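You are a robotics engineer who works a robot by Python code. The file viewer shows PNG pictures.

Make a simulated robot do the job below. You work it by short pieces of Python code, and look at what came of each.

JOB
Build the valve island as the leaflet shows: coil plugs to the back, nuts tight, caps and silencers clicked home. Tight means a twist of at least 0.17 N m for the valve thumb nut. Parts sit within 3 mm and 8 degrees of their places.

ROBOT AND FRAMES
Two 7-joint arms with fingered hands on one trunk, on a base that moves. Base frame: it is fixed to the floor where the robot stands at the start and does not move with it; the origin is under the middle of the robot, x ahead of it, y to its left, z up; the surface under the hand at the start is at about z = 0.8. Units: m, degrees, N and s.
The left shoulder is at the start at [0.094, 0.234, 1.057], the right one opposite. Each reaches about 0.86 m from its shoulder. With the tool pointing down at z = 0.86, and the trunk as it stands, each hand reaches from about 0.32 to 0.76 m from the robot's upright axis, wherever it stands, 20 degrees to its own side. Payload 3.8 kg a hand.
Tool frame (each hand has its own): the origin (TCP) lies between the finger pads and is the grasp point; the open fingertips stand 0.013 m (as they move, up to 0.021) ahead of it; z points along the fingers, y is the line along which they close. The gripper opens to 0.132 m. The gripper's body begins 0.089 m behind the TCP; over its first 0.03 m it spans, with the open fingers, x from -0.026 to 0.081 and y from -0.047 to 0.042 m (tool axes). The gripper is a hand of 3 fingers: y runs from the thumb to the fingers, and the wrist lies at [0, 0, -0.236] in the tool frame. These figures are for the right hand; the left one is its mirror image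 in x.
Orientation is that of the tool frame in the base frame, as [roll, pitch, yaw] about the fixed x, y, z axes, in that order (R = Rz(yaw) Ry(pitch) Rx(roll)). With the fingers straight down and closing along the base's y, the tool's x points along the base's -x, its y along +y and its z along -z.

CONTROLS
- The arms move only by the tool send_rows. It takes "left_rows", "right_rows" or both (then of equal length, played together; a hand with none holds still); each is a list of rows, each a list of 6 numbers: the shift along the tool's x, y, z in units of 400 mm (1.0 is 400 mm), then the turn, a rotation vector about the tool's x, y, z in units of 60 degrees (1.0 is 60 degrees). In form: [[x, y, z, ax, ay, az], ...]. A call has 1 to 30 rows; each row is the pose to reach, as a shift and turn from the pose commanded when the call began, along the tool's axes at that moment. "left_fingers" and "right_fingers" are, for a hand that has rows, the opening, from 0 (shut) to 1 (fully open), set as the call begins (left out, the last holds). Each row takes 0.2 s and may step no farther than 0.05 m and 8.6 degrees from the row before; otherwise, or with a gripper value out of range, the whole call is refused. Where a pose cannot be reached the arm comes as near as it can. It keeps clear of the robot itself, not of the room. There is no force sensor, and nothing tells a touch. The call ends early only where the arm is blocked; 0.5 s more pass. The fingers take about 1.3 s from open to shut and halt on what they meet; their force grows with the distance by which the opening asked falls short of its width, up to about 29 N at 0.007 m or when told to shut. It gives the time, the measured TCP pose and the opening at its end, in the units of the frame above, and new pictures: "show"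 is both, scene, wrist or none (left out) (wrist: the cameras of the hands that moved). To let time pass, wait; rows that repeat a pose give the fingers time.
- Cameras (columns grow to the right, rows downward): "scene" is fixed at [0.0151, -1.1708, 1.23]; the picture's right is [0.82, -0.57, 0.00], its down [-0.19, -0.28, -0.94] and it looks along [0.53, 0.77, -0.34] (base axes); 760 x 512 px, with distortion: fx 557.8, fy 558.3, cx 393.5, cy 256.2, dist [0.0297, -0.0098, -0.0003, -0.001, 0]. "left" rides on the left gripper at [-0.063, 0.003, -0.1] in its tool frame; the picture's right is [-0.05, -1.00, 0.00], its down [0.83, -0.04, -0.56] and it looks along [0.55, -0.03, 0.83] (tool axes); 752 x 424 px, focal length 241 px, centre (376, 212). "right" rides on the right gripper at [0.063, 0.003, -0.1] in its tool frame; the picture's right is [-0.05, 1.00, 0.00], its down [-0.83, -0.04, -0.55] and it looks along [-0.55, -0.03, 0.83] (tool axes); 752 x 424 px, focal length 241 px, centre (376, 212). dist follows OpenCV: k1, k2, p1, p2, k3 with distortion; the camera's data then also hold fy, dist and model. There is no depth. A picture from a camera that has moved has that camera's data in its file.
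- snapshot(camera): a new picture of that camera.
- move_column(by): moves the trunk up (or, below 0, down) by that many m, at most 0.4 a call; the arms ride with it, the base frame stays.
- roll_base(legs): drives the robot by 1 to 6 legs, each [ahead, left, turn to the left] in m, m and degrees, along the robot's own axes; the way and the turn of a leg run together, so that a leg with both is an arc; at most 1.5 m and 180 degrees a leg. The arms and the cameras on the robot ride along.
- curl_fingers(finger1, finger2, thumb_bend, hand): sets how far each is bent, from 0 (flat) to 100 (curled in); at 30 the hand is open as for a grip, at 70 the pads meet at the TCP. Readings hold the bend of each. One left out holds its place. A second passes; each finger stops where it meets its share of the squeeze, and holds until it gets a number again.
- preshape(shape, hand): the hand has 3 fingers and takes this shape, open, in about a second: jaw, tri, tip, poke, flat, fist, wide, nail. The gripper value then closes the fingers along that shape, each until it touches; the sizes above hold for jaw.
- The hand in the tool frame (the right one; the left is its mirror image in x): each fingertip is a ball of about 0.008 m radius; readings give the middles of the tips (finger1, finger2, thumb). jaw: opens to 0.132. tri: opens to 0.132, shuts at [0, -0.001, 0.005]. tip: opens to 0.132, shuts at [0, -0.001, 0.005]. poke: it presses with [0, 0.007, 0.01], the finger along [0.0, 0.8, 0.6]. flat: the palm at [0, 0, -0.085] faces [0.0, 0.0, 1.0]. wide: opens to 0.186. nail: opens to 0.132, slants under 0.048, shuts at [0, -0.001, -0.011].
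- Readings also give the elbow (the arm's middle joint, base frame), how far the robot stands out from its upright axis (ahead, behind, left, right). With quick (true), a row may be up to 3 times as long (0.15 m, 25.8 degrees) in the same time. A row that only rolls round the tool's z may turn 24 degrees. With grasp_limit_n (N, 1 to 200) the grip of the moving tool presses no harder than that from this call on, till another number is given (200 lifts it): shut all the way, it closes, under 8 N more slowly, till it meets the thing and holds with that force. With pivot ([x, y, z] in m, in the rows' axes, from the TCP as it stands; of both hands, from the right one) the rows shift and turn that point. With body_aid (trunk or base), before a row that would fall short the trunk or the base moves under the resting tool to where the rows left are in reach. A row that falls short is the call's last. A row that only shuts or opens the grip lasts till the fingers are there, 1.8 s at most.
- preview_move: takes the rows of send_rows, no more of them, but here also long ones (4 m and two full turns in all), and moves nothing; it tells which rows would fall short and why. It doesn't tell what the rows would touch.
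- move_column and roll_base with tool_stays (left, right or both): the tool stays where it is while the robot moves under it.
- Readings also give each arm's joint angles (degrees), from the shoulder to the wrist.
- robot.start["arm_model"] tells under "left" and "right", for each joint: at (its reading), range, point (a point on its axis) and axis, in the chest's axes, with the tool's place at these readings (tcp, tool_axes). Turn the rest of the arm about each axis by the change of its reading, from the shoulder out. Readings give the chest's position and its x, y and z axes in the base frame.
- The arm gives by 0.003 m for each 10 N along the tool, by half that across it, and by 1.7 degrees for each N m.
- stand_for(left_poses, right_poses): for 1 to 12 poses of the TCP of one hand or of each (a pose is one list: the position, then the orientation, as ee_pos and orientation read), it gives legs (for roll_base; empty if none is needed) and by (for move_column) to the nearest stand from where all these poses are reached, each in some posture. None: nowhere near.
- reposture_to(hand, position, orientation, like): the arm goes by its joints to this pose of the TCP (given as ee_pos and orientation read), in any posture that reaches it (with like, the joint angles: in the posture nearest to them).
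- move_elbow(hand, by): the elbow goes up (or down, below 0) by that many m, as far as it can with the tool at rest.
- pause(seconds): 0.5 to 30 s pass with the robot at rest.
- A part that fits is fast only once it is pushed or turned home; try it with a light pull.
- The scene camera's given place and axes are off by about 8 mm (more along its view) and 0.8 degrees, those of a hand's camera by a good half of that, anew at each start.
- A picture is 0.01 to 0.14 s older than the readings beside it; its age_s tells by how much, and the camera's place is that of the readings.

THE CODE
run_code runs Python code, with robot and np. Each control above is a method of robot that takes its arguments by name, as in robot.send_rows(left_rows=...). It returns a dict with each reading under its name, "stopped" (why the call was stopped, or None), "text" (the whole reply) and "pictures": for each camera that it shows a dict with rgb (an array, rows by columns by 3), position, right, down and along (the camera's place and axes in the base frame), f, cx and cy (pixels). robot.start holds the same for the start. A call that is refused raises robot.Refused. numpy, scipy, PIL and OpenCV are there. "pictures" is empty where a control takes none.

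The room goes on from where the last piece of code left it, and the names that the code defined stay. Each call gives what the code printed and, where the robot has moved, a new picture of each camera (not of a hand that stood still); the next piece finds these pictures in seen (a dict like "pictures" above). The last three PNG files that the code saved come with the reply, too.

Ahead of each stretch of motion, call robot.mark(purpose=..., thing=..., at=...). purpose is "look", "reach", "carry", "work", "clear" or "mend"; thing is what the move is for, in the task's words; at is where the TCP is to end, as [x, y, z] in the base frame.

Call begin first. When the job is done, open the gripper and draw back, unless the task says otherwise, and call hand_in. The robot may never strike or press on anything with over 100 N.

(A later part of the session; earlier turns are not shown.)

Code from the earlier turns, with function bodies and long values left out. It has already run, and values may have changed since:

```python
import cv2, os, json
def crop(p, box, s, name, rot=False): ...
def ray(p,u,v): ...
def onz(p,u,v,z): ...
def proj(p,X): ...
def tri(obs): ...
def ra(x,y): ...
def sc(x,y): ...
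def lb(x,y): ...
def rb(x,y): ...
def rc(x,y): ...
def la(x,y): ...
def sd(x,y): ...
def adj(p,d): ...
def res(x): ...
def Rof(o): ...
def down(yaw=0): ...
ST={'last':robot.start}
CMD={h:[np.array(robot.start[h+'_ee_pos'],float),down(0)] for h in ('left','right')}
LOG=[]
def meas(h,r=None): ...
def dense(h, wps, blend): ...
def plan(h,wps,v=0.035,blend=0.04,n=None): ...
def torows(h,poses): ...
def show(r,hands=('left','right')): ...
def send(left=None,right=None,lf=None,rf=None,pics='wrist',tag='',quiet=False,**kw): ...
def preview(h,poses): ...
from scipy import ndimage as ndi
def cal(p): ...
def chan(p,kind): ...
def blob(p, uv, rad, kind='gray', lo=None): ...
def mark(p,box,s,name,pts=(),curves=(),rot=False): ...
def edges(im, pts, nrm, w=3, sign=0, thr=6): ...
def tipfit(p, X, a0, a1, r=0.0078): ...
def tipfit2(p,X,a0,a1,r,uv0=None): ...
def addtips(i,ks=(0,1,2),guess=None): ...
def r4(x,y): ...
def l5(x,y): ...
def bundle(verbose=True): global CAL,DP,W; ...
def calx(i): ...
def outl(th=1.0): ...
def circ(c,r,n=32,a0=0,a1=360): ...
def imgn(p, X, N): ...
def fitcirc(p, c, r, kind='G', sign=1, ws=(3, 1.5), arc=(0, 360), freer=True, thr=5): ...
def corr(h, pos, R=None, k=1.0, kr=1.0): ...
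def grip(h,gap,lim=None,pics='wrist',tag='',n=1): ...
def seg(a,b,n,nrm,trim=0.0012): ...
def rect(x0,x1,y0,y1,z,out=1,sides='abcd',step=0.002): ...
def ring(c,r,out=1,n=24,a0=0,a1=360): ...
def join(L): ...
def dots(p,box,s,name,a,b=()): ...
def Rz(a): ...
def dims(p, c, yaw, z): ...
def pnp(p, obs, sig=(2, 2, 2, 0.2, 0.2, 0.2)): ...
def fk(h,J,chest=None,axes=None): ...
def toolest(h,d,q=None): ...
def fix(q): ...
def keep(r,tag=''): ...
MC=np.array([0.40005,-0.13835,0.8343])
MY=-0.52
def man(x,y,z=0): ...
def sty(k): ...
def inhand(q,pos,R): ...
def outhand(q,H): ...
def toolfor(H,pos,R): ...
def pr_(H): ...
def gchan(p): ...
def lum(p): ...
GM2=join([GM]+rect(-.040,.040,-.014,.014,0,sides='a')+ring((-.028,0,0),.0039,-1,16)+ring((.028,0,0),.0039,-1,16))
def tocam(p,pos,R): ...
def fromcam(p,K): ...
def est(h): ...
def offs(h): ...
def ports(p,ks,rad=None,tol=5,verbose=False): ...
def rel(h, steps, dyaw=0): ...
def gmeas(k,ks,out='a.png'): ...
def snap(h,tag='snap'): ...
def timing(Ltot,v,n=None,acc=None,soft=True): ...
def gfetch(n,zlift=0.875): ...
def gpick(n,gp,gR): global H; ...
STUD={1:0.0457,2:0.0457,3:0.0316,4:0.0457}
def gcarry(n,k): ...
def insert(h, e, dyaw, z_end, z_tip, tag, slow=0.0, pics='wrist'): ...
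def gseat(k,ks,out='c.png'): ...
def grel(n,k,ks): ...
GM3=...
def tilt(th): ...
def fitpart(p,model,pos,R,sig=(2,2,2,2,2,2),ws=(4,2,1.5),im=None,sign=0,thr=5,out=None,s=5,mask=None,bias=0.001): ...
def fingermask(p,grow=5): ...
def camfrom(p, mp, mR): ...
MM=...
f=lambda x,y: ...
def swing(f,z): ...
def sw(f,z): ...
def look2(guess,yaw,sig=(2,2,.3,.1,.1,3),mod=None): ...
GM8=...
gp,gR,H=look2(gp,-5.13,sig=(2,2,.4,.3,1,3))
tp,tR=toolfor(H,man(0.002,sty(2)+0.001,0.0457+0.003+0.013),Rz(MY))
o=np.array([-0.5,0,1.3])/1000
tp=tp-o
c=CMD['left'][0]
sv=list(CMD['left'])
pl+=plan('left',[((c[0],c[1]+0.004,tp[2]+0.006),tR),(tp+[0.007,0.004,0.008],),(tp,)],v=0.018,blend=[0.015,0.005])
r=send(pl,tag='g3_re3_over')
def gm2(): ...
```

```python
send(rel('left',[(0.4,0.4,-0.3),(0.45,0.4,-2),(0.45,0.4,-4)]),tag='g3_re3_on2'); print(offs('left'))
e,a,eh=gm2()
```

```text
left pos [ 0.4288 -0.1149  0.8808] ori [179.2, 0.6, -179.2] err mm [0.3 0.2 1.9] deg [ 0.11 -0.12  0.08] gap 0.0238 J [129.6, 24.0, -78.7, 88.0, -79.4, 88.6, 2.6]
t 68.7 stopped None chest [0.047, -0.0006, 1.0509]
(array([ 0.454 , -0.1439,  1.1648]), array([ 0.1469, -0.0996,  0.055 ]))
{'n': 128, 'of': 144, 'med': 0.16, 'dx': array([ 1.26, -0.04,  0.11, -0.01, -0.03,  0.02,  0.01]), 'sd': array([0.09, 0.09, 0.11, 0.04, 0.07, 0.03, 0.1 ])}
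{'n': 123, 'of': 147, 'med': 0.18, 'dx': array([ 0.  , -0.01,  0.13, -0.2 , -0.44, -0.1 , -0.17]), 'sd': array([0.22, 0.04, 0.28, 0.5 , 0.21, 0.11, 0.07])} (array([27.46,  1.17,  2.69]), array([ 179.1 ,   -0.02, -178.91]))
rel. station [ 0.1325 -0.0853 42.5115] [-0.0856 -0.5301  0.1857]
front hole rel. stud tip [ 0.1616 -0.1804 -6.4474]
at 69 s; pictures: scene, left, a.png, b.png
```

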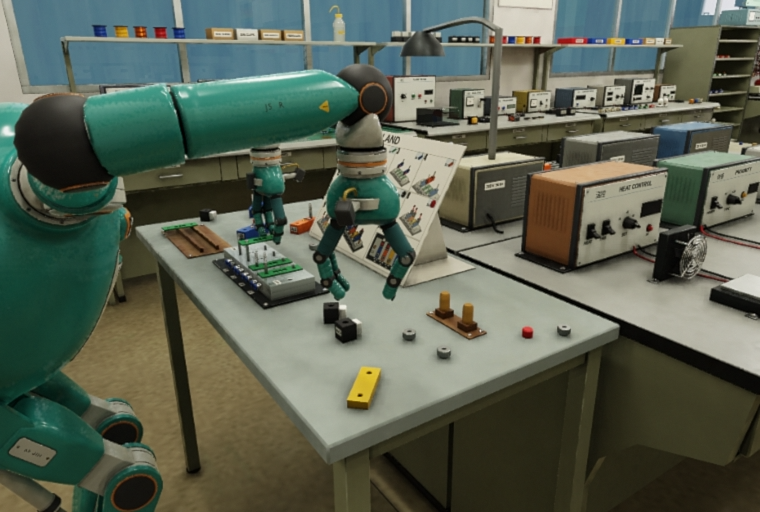

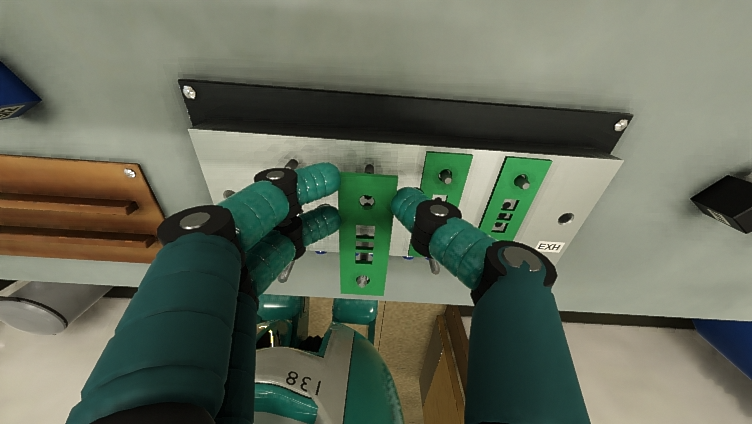

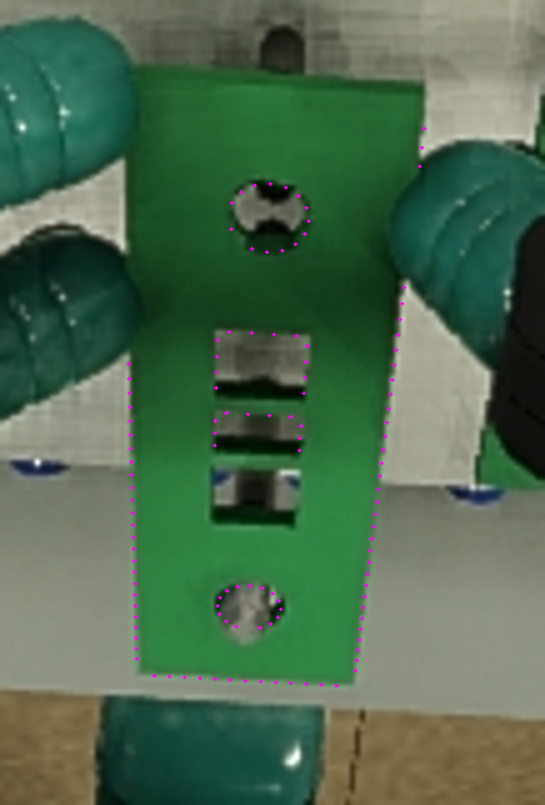

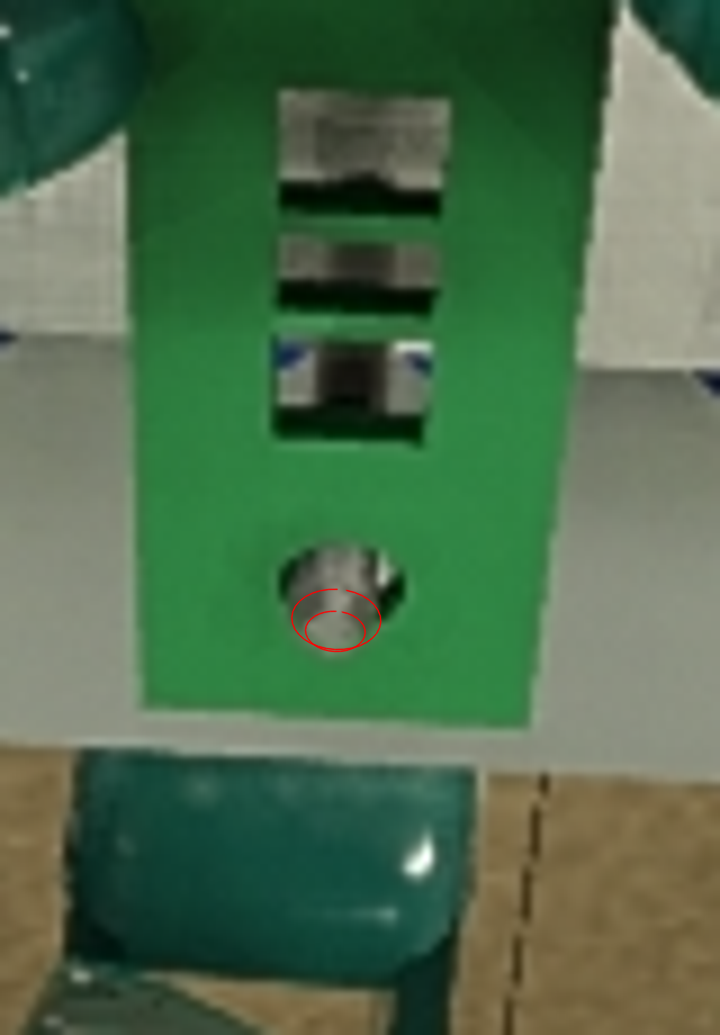

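```python
send(rel('left',[(0,0,-z) for z in (2,6,11,16,21,25,27.5,28.7)]),tag='g3_re3_down'); print(offs('left'))
e,a,eh=gm2()
```

```text
left pos [ 0.4294 -0.1137  0.8524] ori [179.2, 0.6, -179.2] err mm [0.9 1.4 2.2] deg [ 0.11 -0.12  0.08] gap 0.0238 J [127.1, 23.4, -80.5, 88.7, -82.0, 86.2, 3.1]
t 70.7 stopped None chest [0.047, -0.0006, 1.0509]
(array([1.2032, 0.4967, 1.0953]), array([ 0.0769, -0.1406,  0.0606]))
{'n': 124, 'of': 144, 'med': 0.18, 'dx': array([ 1.  ,  0.16,  1.07, -0.01, -0.01, -0.  ,  0.09]), 'sd': array([0.08, 0.1 , 0.08, 0.04, 0.06, 0.03, 0.1 ])}
{'n': 121, 'of': 147, 'med': 0.22, 'dx': array([ 0.31, -0.05,  0.02, -0.17, -0.26,  0.1 , -0.06]), 'sd': array([0.22, 0.04, 0.29, 0.49, 0.24, 0.11, 0.08])} (array([27.16,  1.13,  2.79]), array([ 179.13,   -0.21, -179.11]))
rel. station [ 0.9638  0.326  12.7715] [-0.0494 -0.3637  0.3938]
front hole rel. stud tip [  0.9841   0.1311 -36.1061]
at 71 s; pictures: scene, left, a.png, b.png
```

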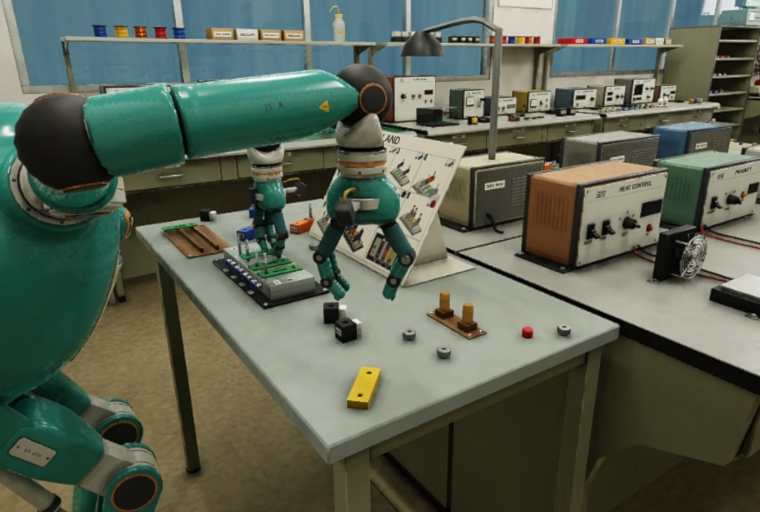

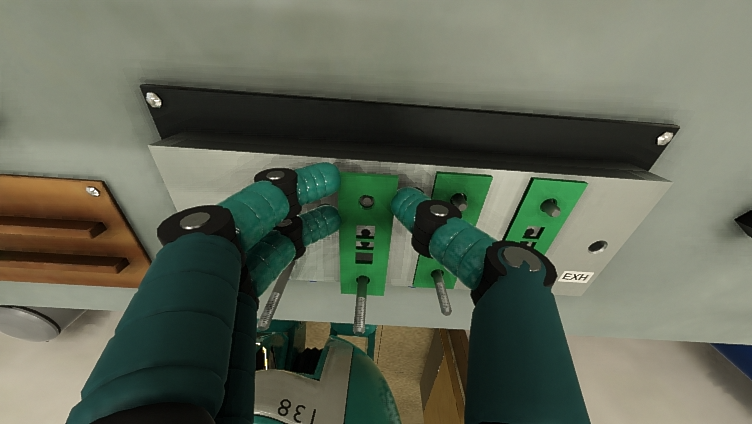

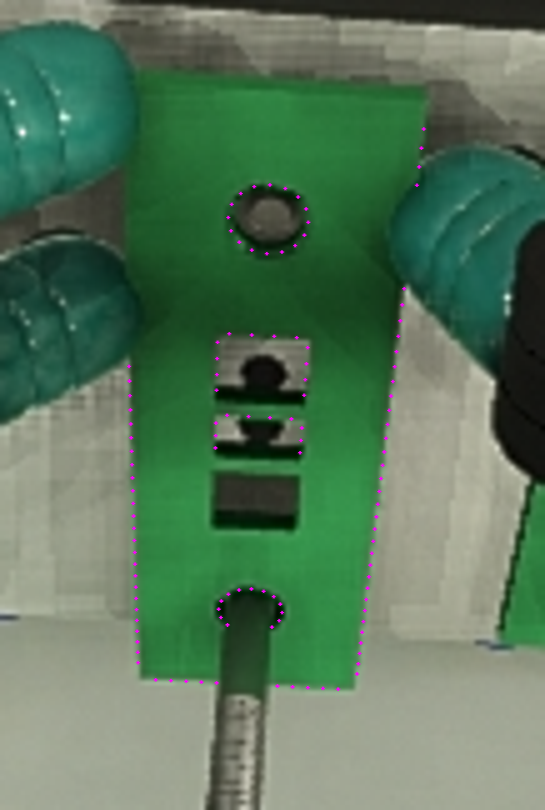

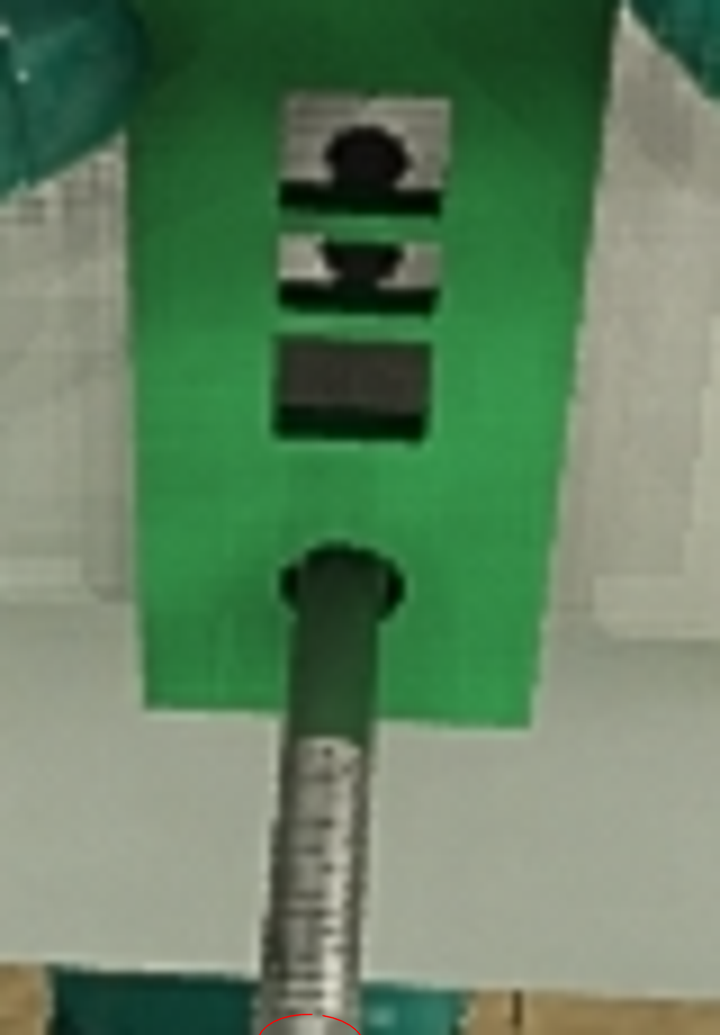

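```python
send(rel('left',[(-0.3,-0.3,-1.4),(-0.35,-0.3,-2.8)]),pics=None)
robot.mark(purpose='clear',thing='gasket 3',at=[float(v) for v in CMD['left'][0]])
r=grip('left',0.034,tag='g3_rel')
gp,gR,Hh=look2(man(0,sty(2),0.003),MY,sig=(1,1,1,.3,.5,1)); print(Rz(-MY).apply(gp-man(0,sty(2)))*1000)
```

```text
left pos [ 0.4288 -0.1149  0.8491] ori [179.2, 0.6, -179.2] err mm [0.7 0.5 1.7] deg [ 0.11 -0.12  0.08] gap 0.0238 J [126.9, 23.3, -80.6, 88.7, -82.1, 86.1, 3.2]
t 71.4 stopped None chest [0.047, -0.0006, 1.0509]
left pos [ 0.4288 -0.1147  0.8488] ori [179.2, 0.6, -179.2] err mm [0.7 0.7 1.4] deg [ 0.11 -0.12  0.08] gap 0.0339 J [126.9, 23.3, -80.7, 88.7, -82.2, 86.0, 3.2]
t 72.5 stopped None chest [0.047, -0.0006, 1.0509]
{'n': 113, 'of': 144, 'med': 0.16, 'dx': array([ 1.01, -0.38,  0.48,  0.03, -0.01,  0.03,  0.03]), 'sd': array([0.09, 0.14, 0.09, 0.05, 0.06, 0.03, 0.12])}
[ 0.4011 -0.1145  0.8382] [-0.0093 -0.0923 -0.286 ] {'n': 139, 'of': 147, 'med': 0.17, 'dx': array([ 0.87, -0.12,  0.95, -0.01, -0.09,  0.23, -0.25]), 'sd': array([0.25, 0.03, 0.36, 0.29, 0.24, 0.09, 0.08])}
in hand (array([27.32,  0.48,  9.34]), array([ 179.22,   -0.48, -178.93]))
tool true [ 0.4284 -0.1147  0.8479]
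[ 0.8743 -0.112   3.9467]
at 73 s; pictures: scene, left, a.png
```

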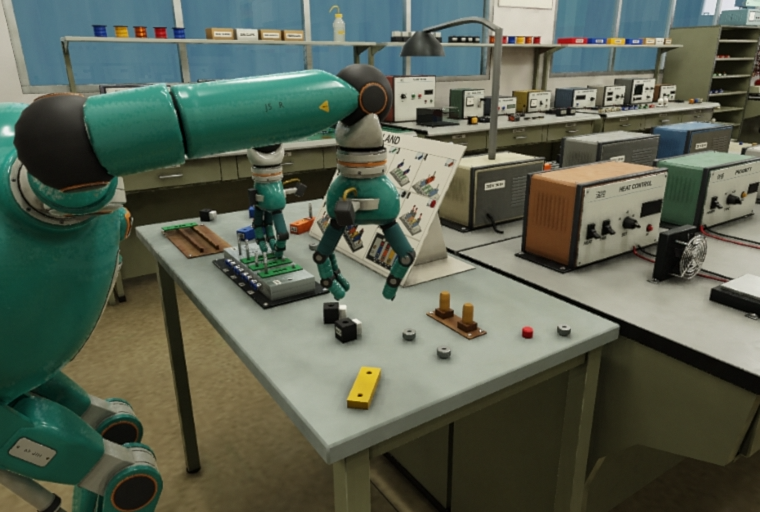

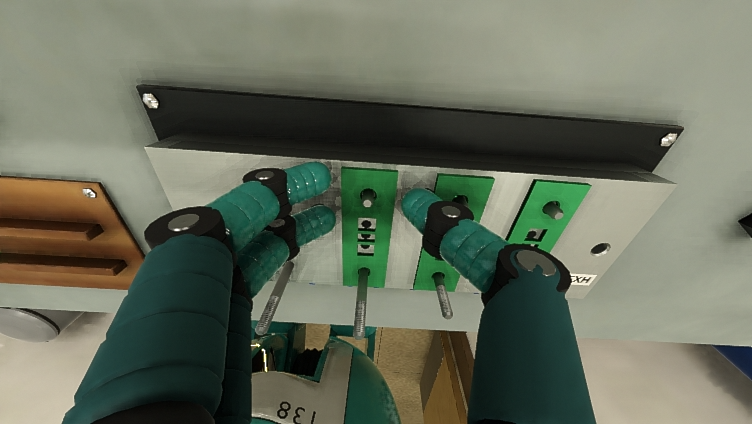

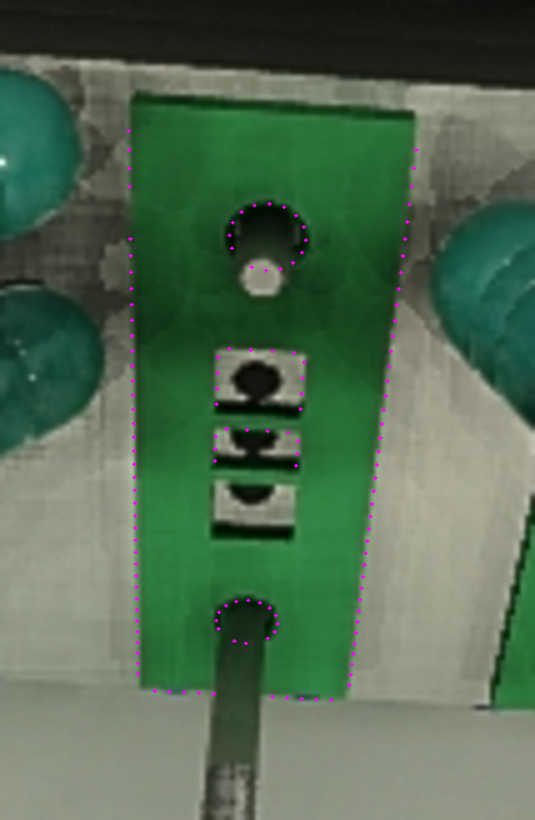

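```python
send(rel('left',[(0,0,8),(0,0,26),(0,0,48)]),pics=None,quiet=True)
(x,y),yaw=(0.3399,0.2838),0.0
robot.mark(purpose='reach',thing='gasket 4',at=[x,y,0.822])
c=CMD['left'][0]
pl=plan('left',[((c[0]-0.005,c[1]+0.06,0.915),down(15)),((x,y,0.89),down(90+yaw)*tilt(0.6)),((x-0.002,y,0.837),)],v=0.042,blend=[0.04,0.03])
pv=robot.preview_move(left_rows=torows('left',pl+[((x-0.002,y,0.82),pl[-1][1])])); print(pv['text'])
if 'every row' in pv['text']:
    r=send(pl,lf=0.1,tag='g4_pre'); print(len(pl),offs('left'))
    q=LOG[-1]; p=cal(q)
    gp,gR,info=fitpart(p,GM2,(x,y,0.8193),Rz(yaw),sig=(2,2,.6,.1,.1,2),ws=(4,2,1.2),im=lum(p),sign=0,thr=3,out='a.png'); print(gp,gR.as_euler('xyz',degrees=True),info['med'])
    print('gasket - tool',(gp-q['tool'][0])*1000, q['tool'][1].as_euler('xyz',degrees=True),r['left_fingertips'])
```

```text
every row is in reach
left fingertips at the last pose, as now bent (base frame): [[0.313, 0.296, 0.815], [0.313, 0.272, 0.816], [0.364, 0.284, 0.817]]
left pos [0.3377 0.2837 0.8396] ori [179.5, 0.2, -89.9] err mm [-0.2 -0.1  2.6] deg [ 0.2 -0.1  0.1] gap 0.0993 J [111.2, 103.6, -81.8, 143.4, -82.1, 77.9, 64.5]
t 77.5 stopped None chest [0.047, -0.0006, 1.0509]
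18 (array([ 0.2052, -0.287 ,  1.9534]), array([ 0.1704, -0.1187,  0.0664]))
[0.3396 0.2841 0.8196] [-0.0445 -0.0169  0.0352] 0.22
gasket - tool [  2.035    0.4686 -19.0051] [179.4779   0.1557 -89.9402] [[-0.0116, 0.0582, 0.0049], [0.0122, 0.0586, 0.0048], [-0.0002, -0.0593, 0.0034]]
at 78 s; pictures: scene, left, a.png
```

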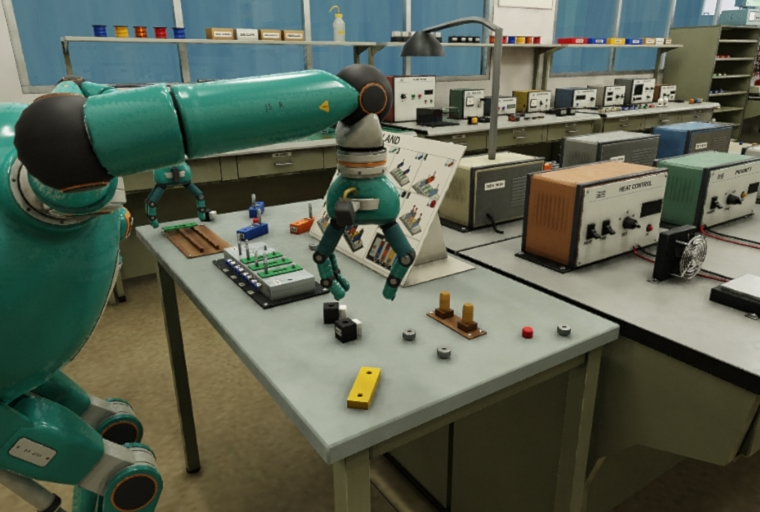

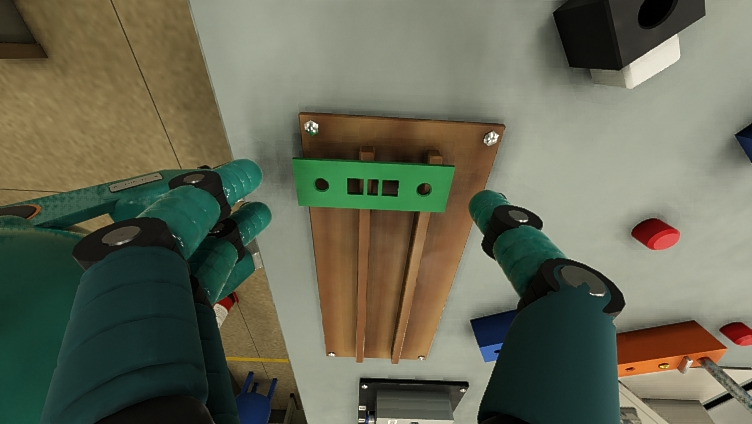

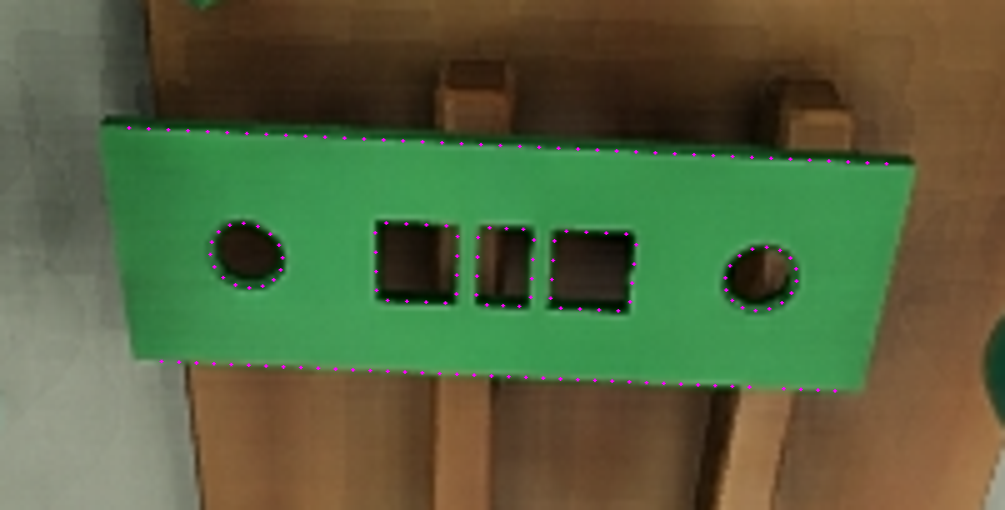

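```python
d=(gp-q['tool'][0])*1000+[-2,0,2.7]; print(d)
send(plan('left',[(CMD['left'][0]+d/1000,)],v=0.01),tag='g4_low')
q=LOG[-1]; p=cal(q)
gp,gR,info=fitpart(p,GM2,(x,y,0.8193),Rz(yaw),sig=(2,2,.6,.05,.05,2),ws=(4,2,1.2),im=lum(p),sign=0,thr=3); Hh=inhand(q,gp,gR); print(gp,info['med'],pr_(Hh),q['tool'][0])
if 2.2<Hh[0][2]*1000<3.4 and abs(Hh[0][0])<0.0013:
    r=grip('left',0,6,tag='g4_grip'); print(r['left_fingertips'])
    q=LOG[-1]; p=cal(q)
    g2,R2,info=fitpart(p,GM2,gp+[0.001,0,0],gR,sig=(2,2,.5,.05,.05,2),ws=(4,2,1.2,1.2),im=lum(p),sign=0,thr=3,out='b.png'); H=inhand(q,g2,R2); print(info['med'],pr_(H))
```

```text
[  0.035    0.4686 -16.3051]
left pos [0.3381 0.2843 0.8222] ori [179.5, 0.2, -89.9] err mm [0.2 0.  1.5] deg [ 0.2 -0.1  0.1] gap 0.0993 J [108.6, 102.7, -83.1, 143.3, -85.5, 75.7, 65.2]
t 78.8 stopped None chest [0.047, -0.0006, 1.0509]
[0.3398 0.284  0.8193] 0.25 (array([ 0.37, -1.23,  1.77]), array([179.85,   0.49, -89.85])) [0.3386 0.2843 0.8211]
at 79 s; pictures: scene, left
```

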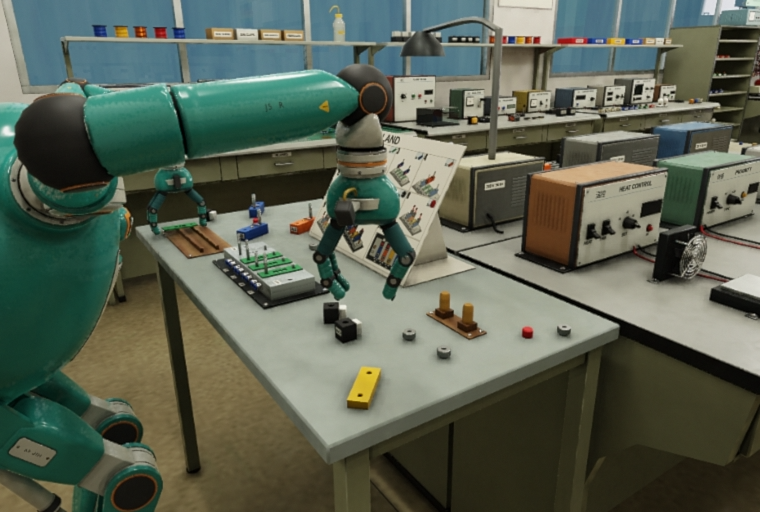

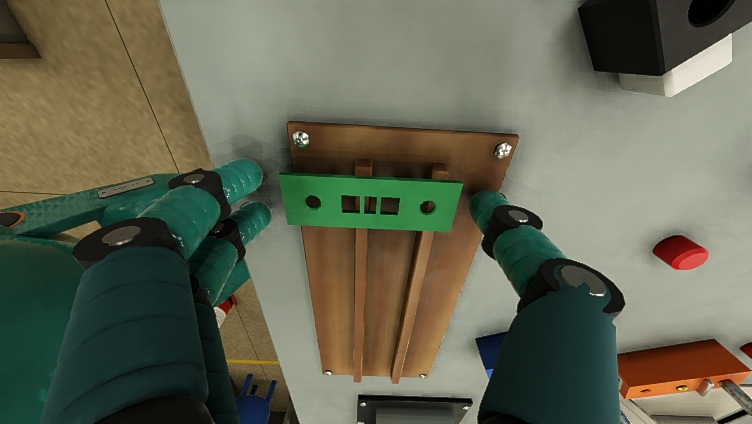

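```python
r=send(rel('left',[(0,0,1.0)]*5),lf=0,grasp_limit_n=6,tag='g4_grip'); print(r['left_fingertips'])
q=LOG[-1]; p=cal(q)
g2,R2,info=fitpart(p,GM2,gp+[0.001,0,0],gR,sig=(2,2,.5,.05,.05,2),ws=(4,2,1.2,1.2),im=lum(p),sign=0,thr=3,out='b.png'); H=inhand(q,g2,R2); print(g2,info['med'],pr_(H))
```

```text
left pos [0.3385 0.2837 0.823 ] ori [179.5, 0.2, -89.9] err mm [ 0.6 -0.6  1.3] deg [ 0.2 -0.1  0.1] gap 0.0787 J [108.7, 102.5, -82.9, 143.2, -85.3, 75.9, 65.2]
t 80.2 stopped None chest [0.047, -0.0006, 1.0509]
[[-0.0121, 0.046, 0.0052], [0.0123, 0.046, 0.0051], [-0.0008, -0.0511, 0.0043]]
[0.3415 0.2838 0.8201] 0.25 (array([ 0.12, -2.89,  2.39]), array([179.84,   0.48, -89.2 ]))
at 80 s; pictures: scene, left, b.png
```

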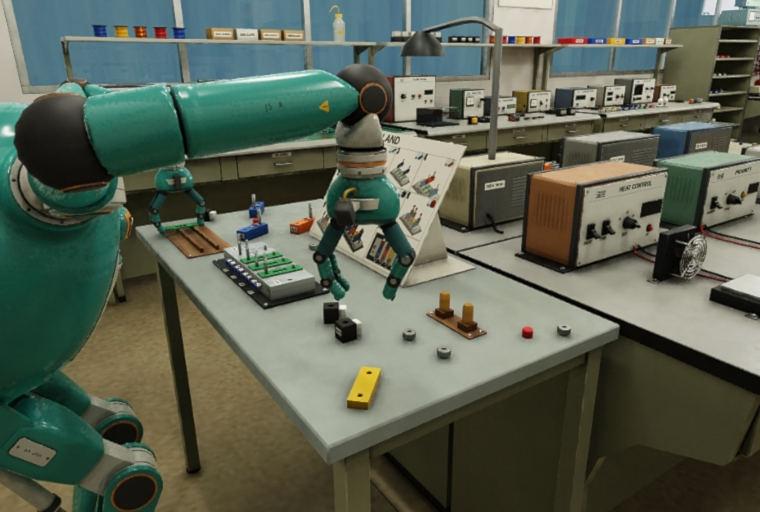

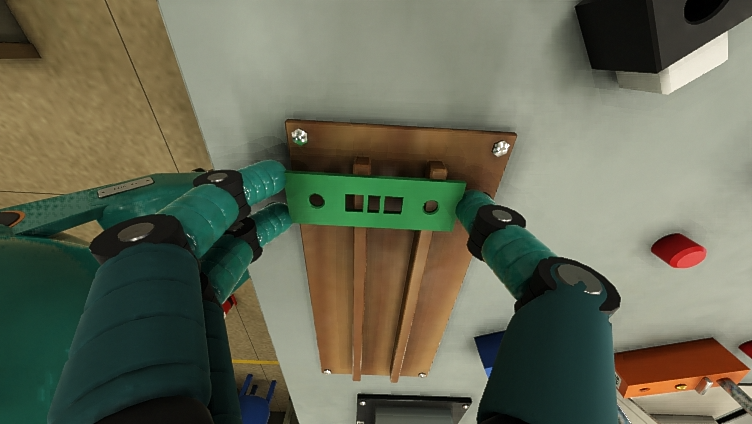

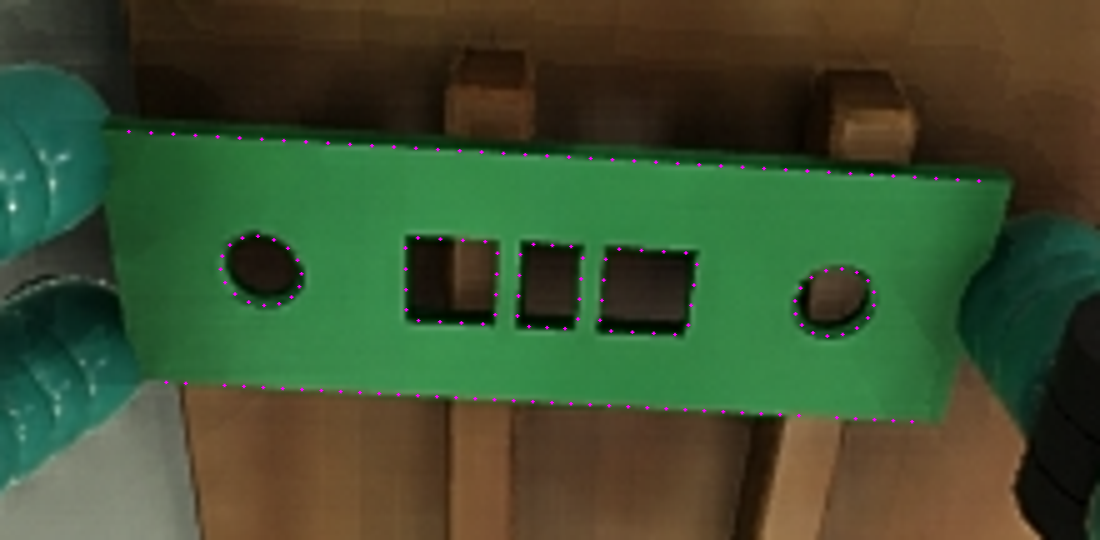

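```python
def carry_target(h,H,pos,R,o=(0.3,0,1.2)):
    tp,tR=toolfor(H,pos,R); return tp-np.array(o)/1000,tR
tp,tR=carry_target('left',H,man(0.001,sty(1)+0.001,0.0457+0.003+0.012),Rz(MY))
robot.mark(purpose='carry',thing='gasket 4 to station 1',at=[float(tp[0]),float(tp[1]),0.846])
c=CMD['left'][0]
pl=plan('left',[((c[0],c[1],0.91),tR),((tp[0],tp[1],0.914),),(tp,)],v=0.036,blend=[0.05,0.012])
send(pl,tag='g4_over'); print(len(pl),offs('left'),ST['last']['left_fingertips'])
def manmodel(front=None,back=(-.132,.132),ends='',exh='',pins=(),portk=(),studs=()):
    L=[]
    if back: L.append(seg((.045,back[0],0),(.045,back[1],0),int((back[1]-back[0])/0.005),(1,0,0)))
    for fr in (front or []): L.append(seg((-.045,fr[0],0),(-.045,fr[1],0),int((fr[1]-fr[0])/0.004),(-1,0,0)))
    if 'L' in ends: L.append(seg((-.045,.132,0),(.045,.132,0),22,(0,1,0)))
    if 'R' in ends: L.append(seg((-.045,-.132,0),(.045,-.132,0),22,(0,-1,0)))
    if 'L' in exh: L+=ring((0,.118,0),0.0045,-1,20)
    if 'R' in exh: L+=ring((0,-.118,0),0.0045,-1,20)
    for k in pins: L+=ring((.028,sty(k),0.010),0.002,1,10)
    for k in studs: L+=ring((-.028,sty(k),STUD[k]),0.002,1,10)
    for k in portk:
        for dx in (-.008,0,.008): L+=ring((dx,sty(k),0.0005),0.0027,-1,12)
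    return join(L)
def hullmask(p,pts,grow=3):
    m=np.zeros(p['rgb'].shape[:2],np.uint8); cv2.fillConvexPoly(m,cv2.convexHull(np.round(proj(p,pts)).astype(np.int32)),1)
    return ndi.binary_dilation(m>0,iterations=grow)
def boxpts(pos,R,x,y,z): return pos+R.apply([[a,b,c] for a in x for b in y for c in z])
def locate(q,mod,extra=None,out='b.png'):
    p=cal(q); m=fingermask(p)
    if extra is not None: m|=extra
    mp,mR,info=fitpart(p,mod,MC,Rz(MY),sig=(.8,.8,.6,.06,.06,.06),ws=(3,2,1.2),im=lum(p),mask=m,bias=0.3,out=out); print('man',info['n'],info['med'],info['dx'],info['sd'][:3])
    return p,camfrom(p,mp,mR)
def gm3(k,mod):
    q=LOG[-1]; g0,R0=outhand(q,H)
    p,pp=locate(q,mod,hullmask(cal(q),boxpts(g0,R0,(-.042,.042),(-.014,.014),(0,-.003))))
    gp,gR,info=fitpart(p,GM3,g0,R0,sig=(1,1,.15,.1,.2,1),ws=(2,1.2),im=lum(p),sign=0,thr=3,out='a.png',bias=0.3,mask=fingermask(p,2)); print('slip',info['dx'],info['med'])
    g1,R1=fromcam(pp,tocam(p,gp,gR)); e=Rz(-MY).apply(g1-man(0,sty(k)))*1000; a=(Rz(-MY)*R1).as_euler('xyz',degrees=True); print('rel. station',e,a)
    return e,a
M1=manmodel(front=[(0.097,0.132)],back=(-0.132,0.132),ends='L',exh='L',pins=(1,),portk=(1,))
e,a=gm3(1,M1)
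```

```text
left pos [ 0.4009 -0.0652  0.8966] ori [179.5, 0.3, -89.9] err mm [2.4 0.1 0.4] deg [ 0.14  0.02 -0.18] gap 0.0778 J [133.6, 34.6, -81.9, 102.3, -73.3, 84.0, 95.6]
t 83.9 stopped None chest [0.0471, -0.0006, 1.0507]
17 (array([2.4422, 0.0739, 0.3373]), array([ 0.0692, -0.0039, -0.177 ])) [[-0.0121, 0.046, 0.0052], [0.0123, 0.046, 0.0051], [-0.0008, -0.0511, 0.0043]]
man 138 0.16 [ 1.    0.58  0.41  0.   -0.    0.03 -0.01] [0.07 0.06 0.24]
slip [-0.18  0.11  0.06 -0.08  0.02 -0.15 -0.01] 0.28
rel. station [ 1.3877  0.9103 59.2472] [-0.0384  0.0291 -0.3858]
at 84 s; pictures: scene, left, b.png, a.png
```

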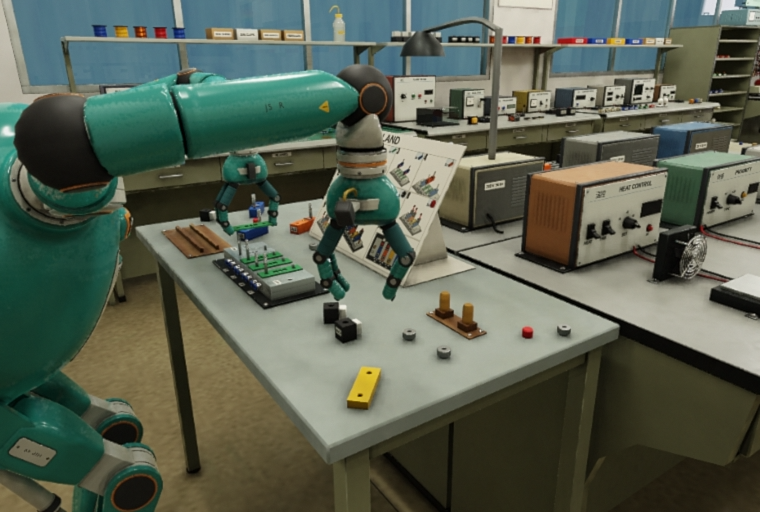

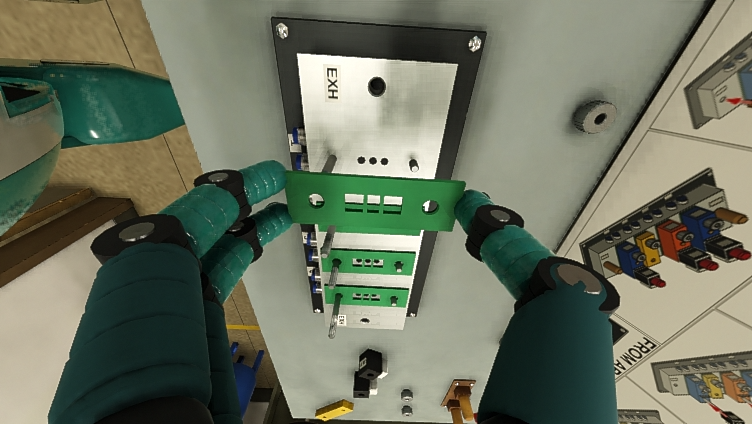

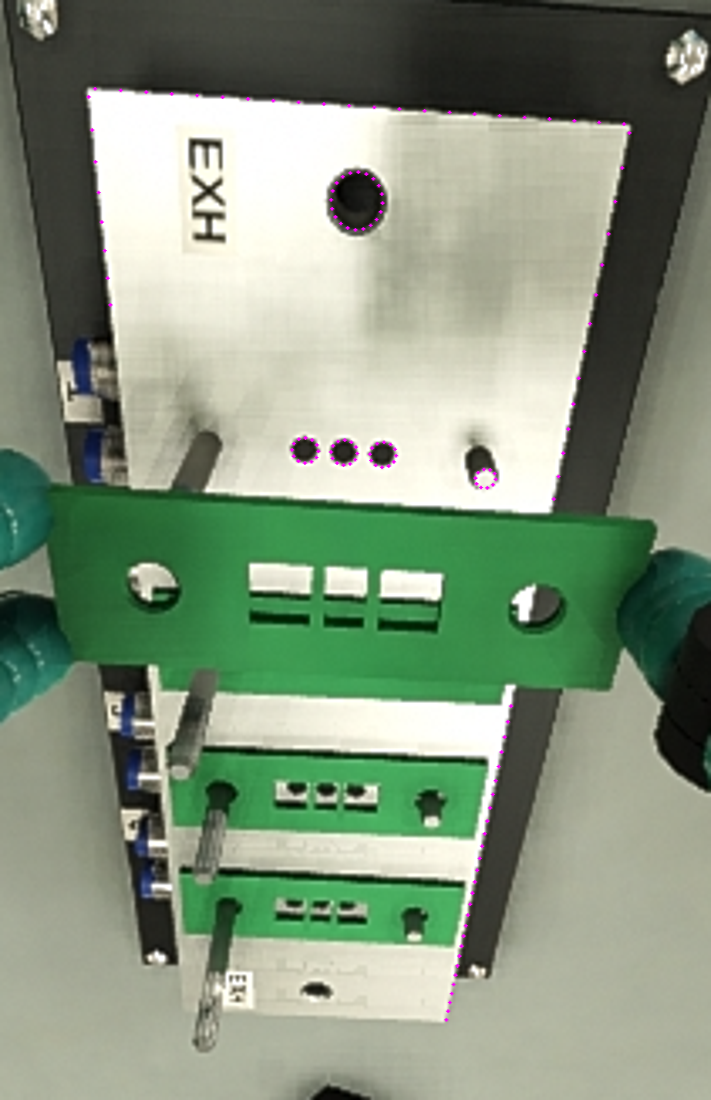

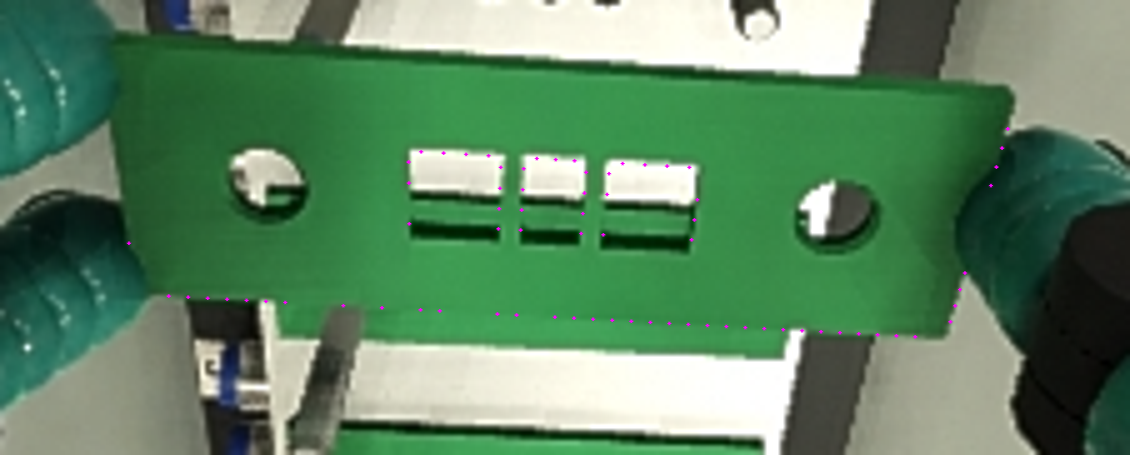

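```python
def near(h,dx,dy,dz,dyaw=0,tag='near'):
    d=Rz(MY).apply([dx,dy,0])
    fr=[(0.4,0.3),(0.78,0.63),(0.95,0.88),(1,1)]
    r=send(**{h:rel(h,[(d[0]*a,d[1]*a,-dz*b,dyaw*a) for a,b in fr])},tag=tag); print(offs(h)); return r
near('left',-0.7,-0.6,9.5,0.3,'g4_near')
e,a=gm3(1,M1)
```

```text
left pos [ 0.3984 -0.0644  0.8875] ori [179.4, 0.1, -89.3] err mm [0.6 1.5 0.8] deg [-0.06  0.12  0.12] gap 0.0778 J [132.9, 34.3, -82.5, 102.9, -74.2, 83.1, 96.7]
t 85.0 stopped None chest [0.0471, -0.0006, 1.0507]
(array([0.9919, 0.7799, 0.6567]), array([-0.0601,  0.0628,  0.0749]))
man 132 0.14 [ 0.37  0.99  0.27  0.   -0.    0.05  0.01] [0.08 0.06 0.22]
slip [-0.26  0.09  0.03 -0.1  -0.01 -0.14  0.03] 0.27
rel. station [-0.1889  0.7892 50.2646] [-0.1425  0.0541  0.1073]
at 85 s; pictures: scene, left, b.png, a.png
```

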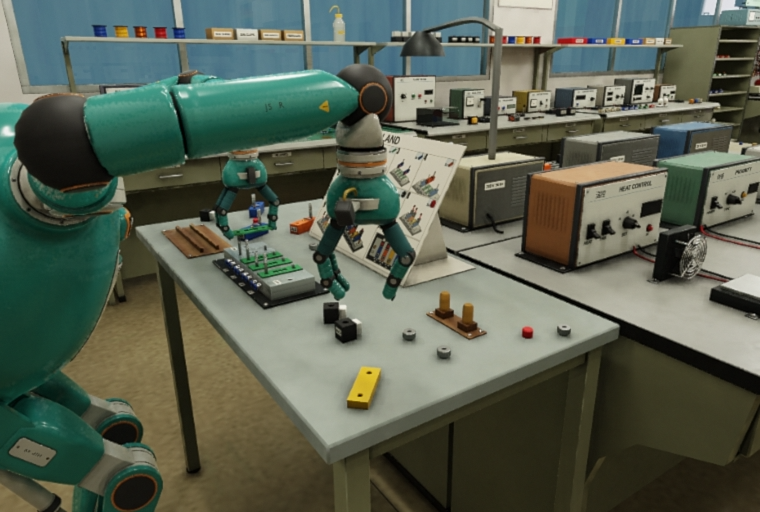

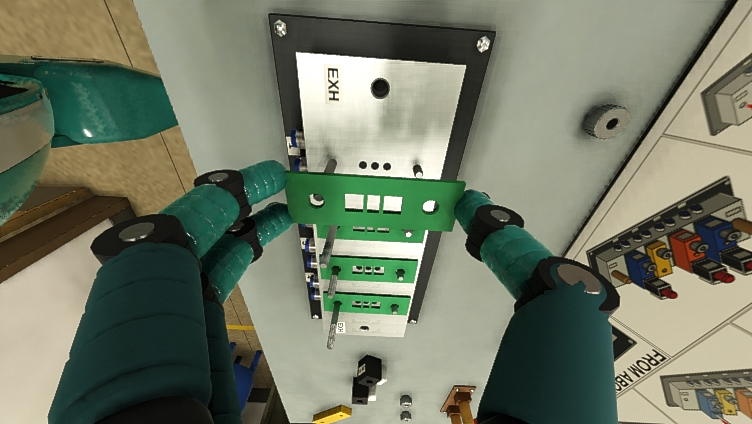

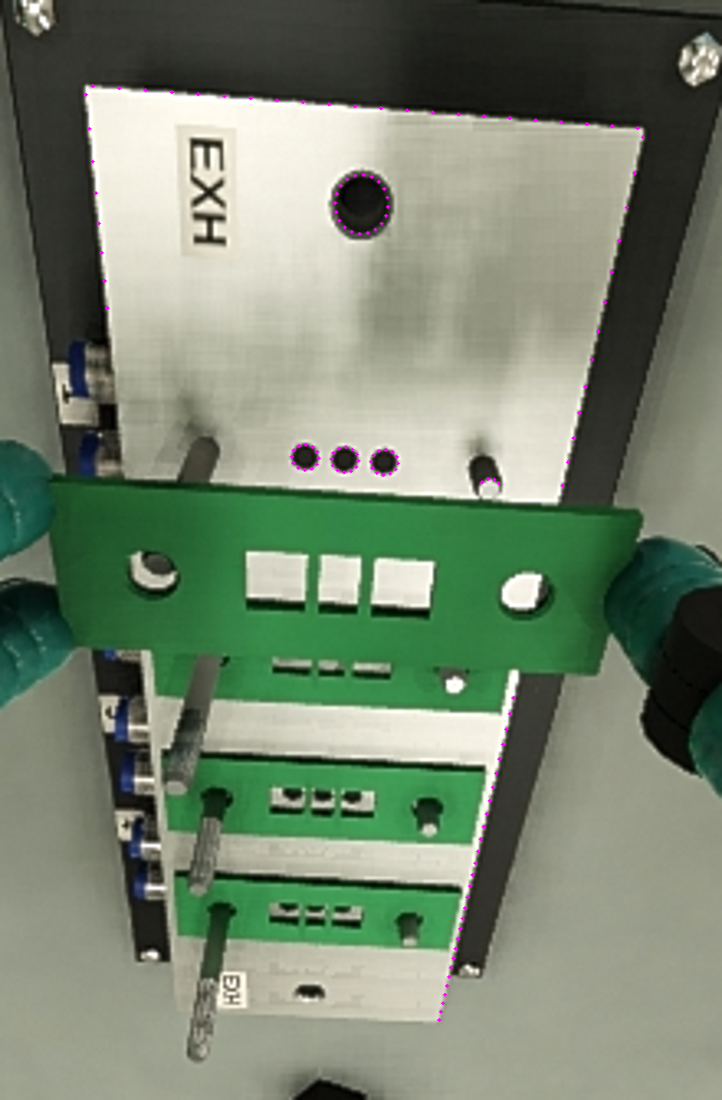

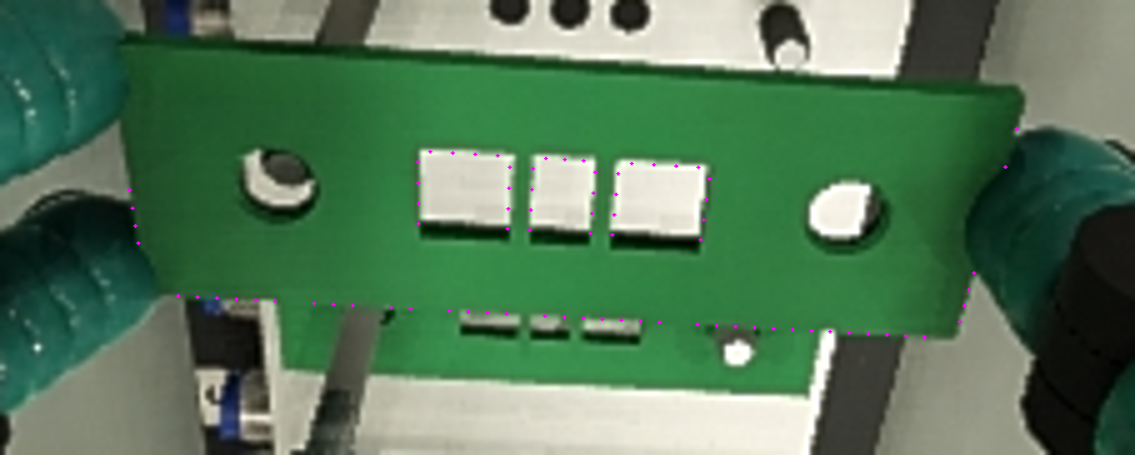

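```python
D=e[2]-9.8+0.5
send(rel('left',[(0.1,-0.3,-z) for z in (1,2.8,5.5,10,17,25,D-8,D-4.5,D-2,D)]),tag='g4_down'); print(offs('left'))
e,a=gm3(1,M1)
```

```text
left pos [ 0.3981 -0.0656  0.8473] ori [179.4, 0.1, -89.3] err mm [0.2 0.6 1.5] deg [-0.06  0.12  0.12] gap 0.0778 J [129.4, 33.0, -85.3, 103.8, -78.6, 79.9, 97.8]
t 87.3 stopped None chest [0.0471, -0.0006, 1.0507]
(array([0.9421, 0.5895, 0.8578]), array([-0.041 ,  0.0727,  0.0681]))
man 93 0.06 [0.78 0.57 0.36 0.   0.   0.09 0.11] [0.08 0.04 0.2 ]
slip [-0.22  0.11  0.02 -0.03  0.01 -0.06  0.05] 0.18
rel. station [0.0235 0.4585 9.1838] [-0.0365  0.0146  0.1655]
at 87 s; pictures: scene, left, b.png, a.png
```

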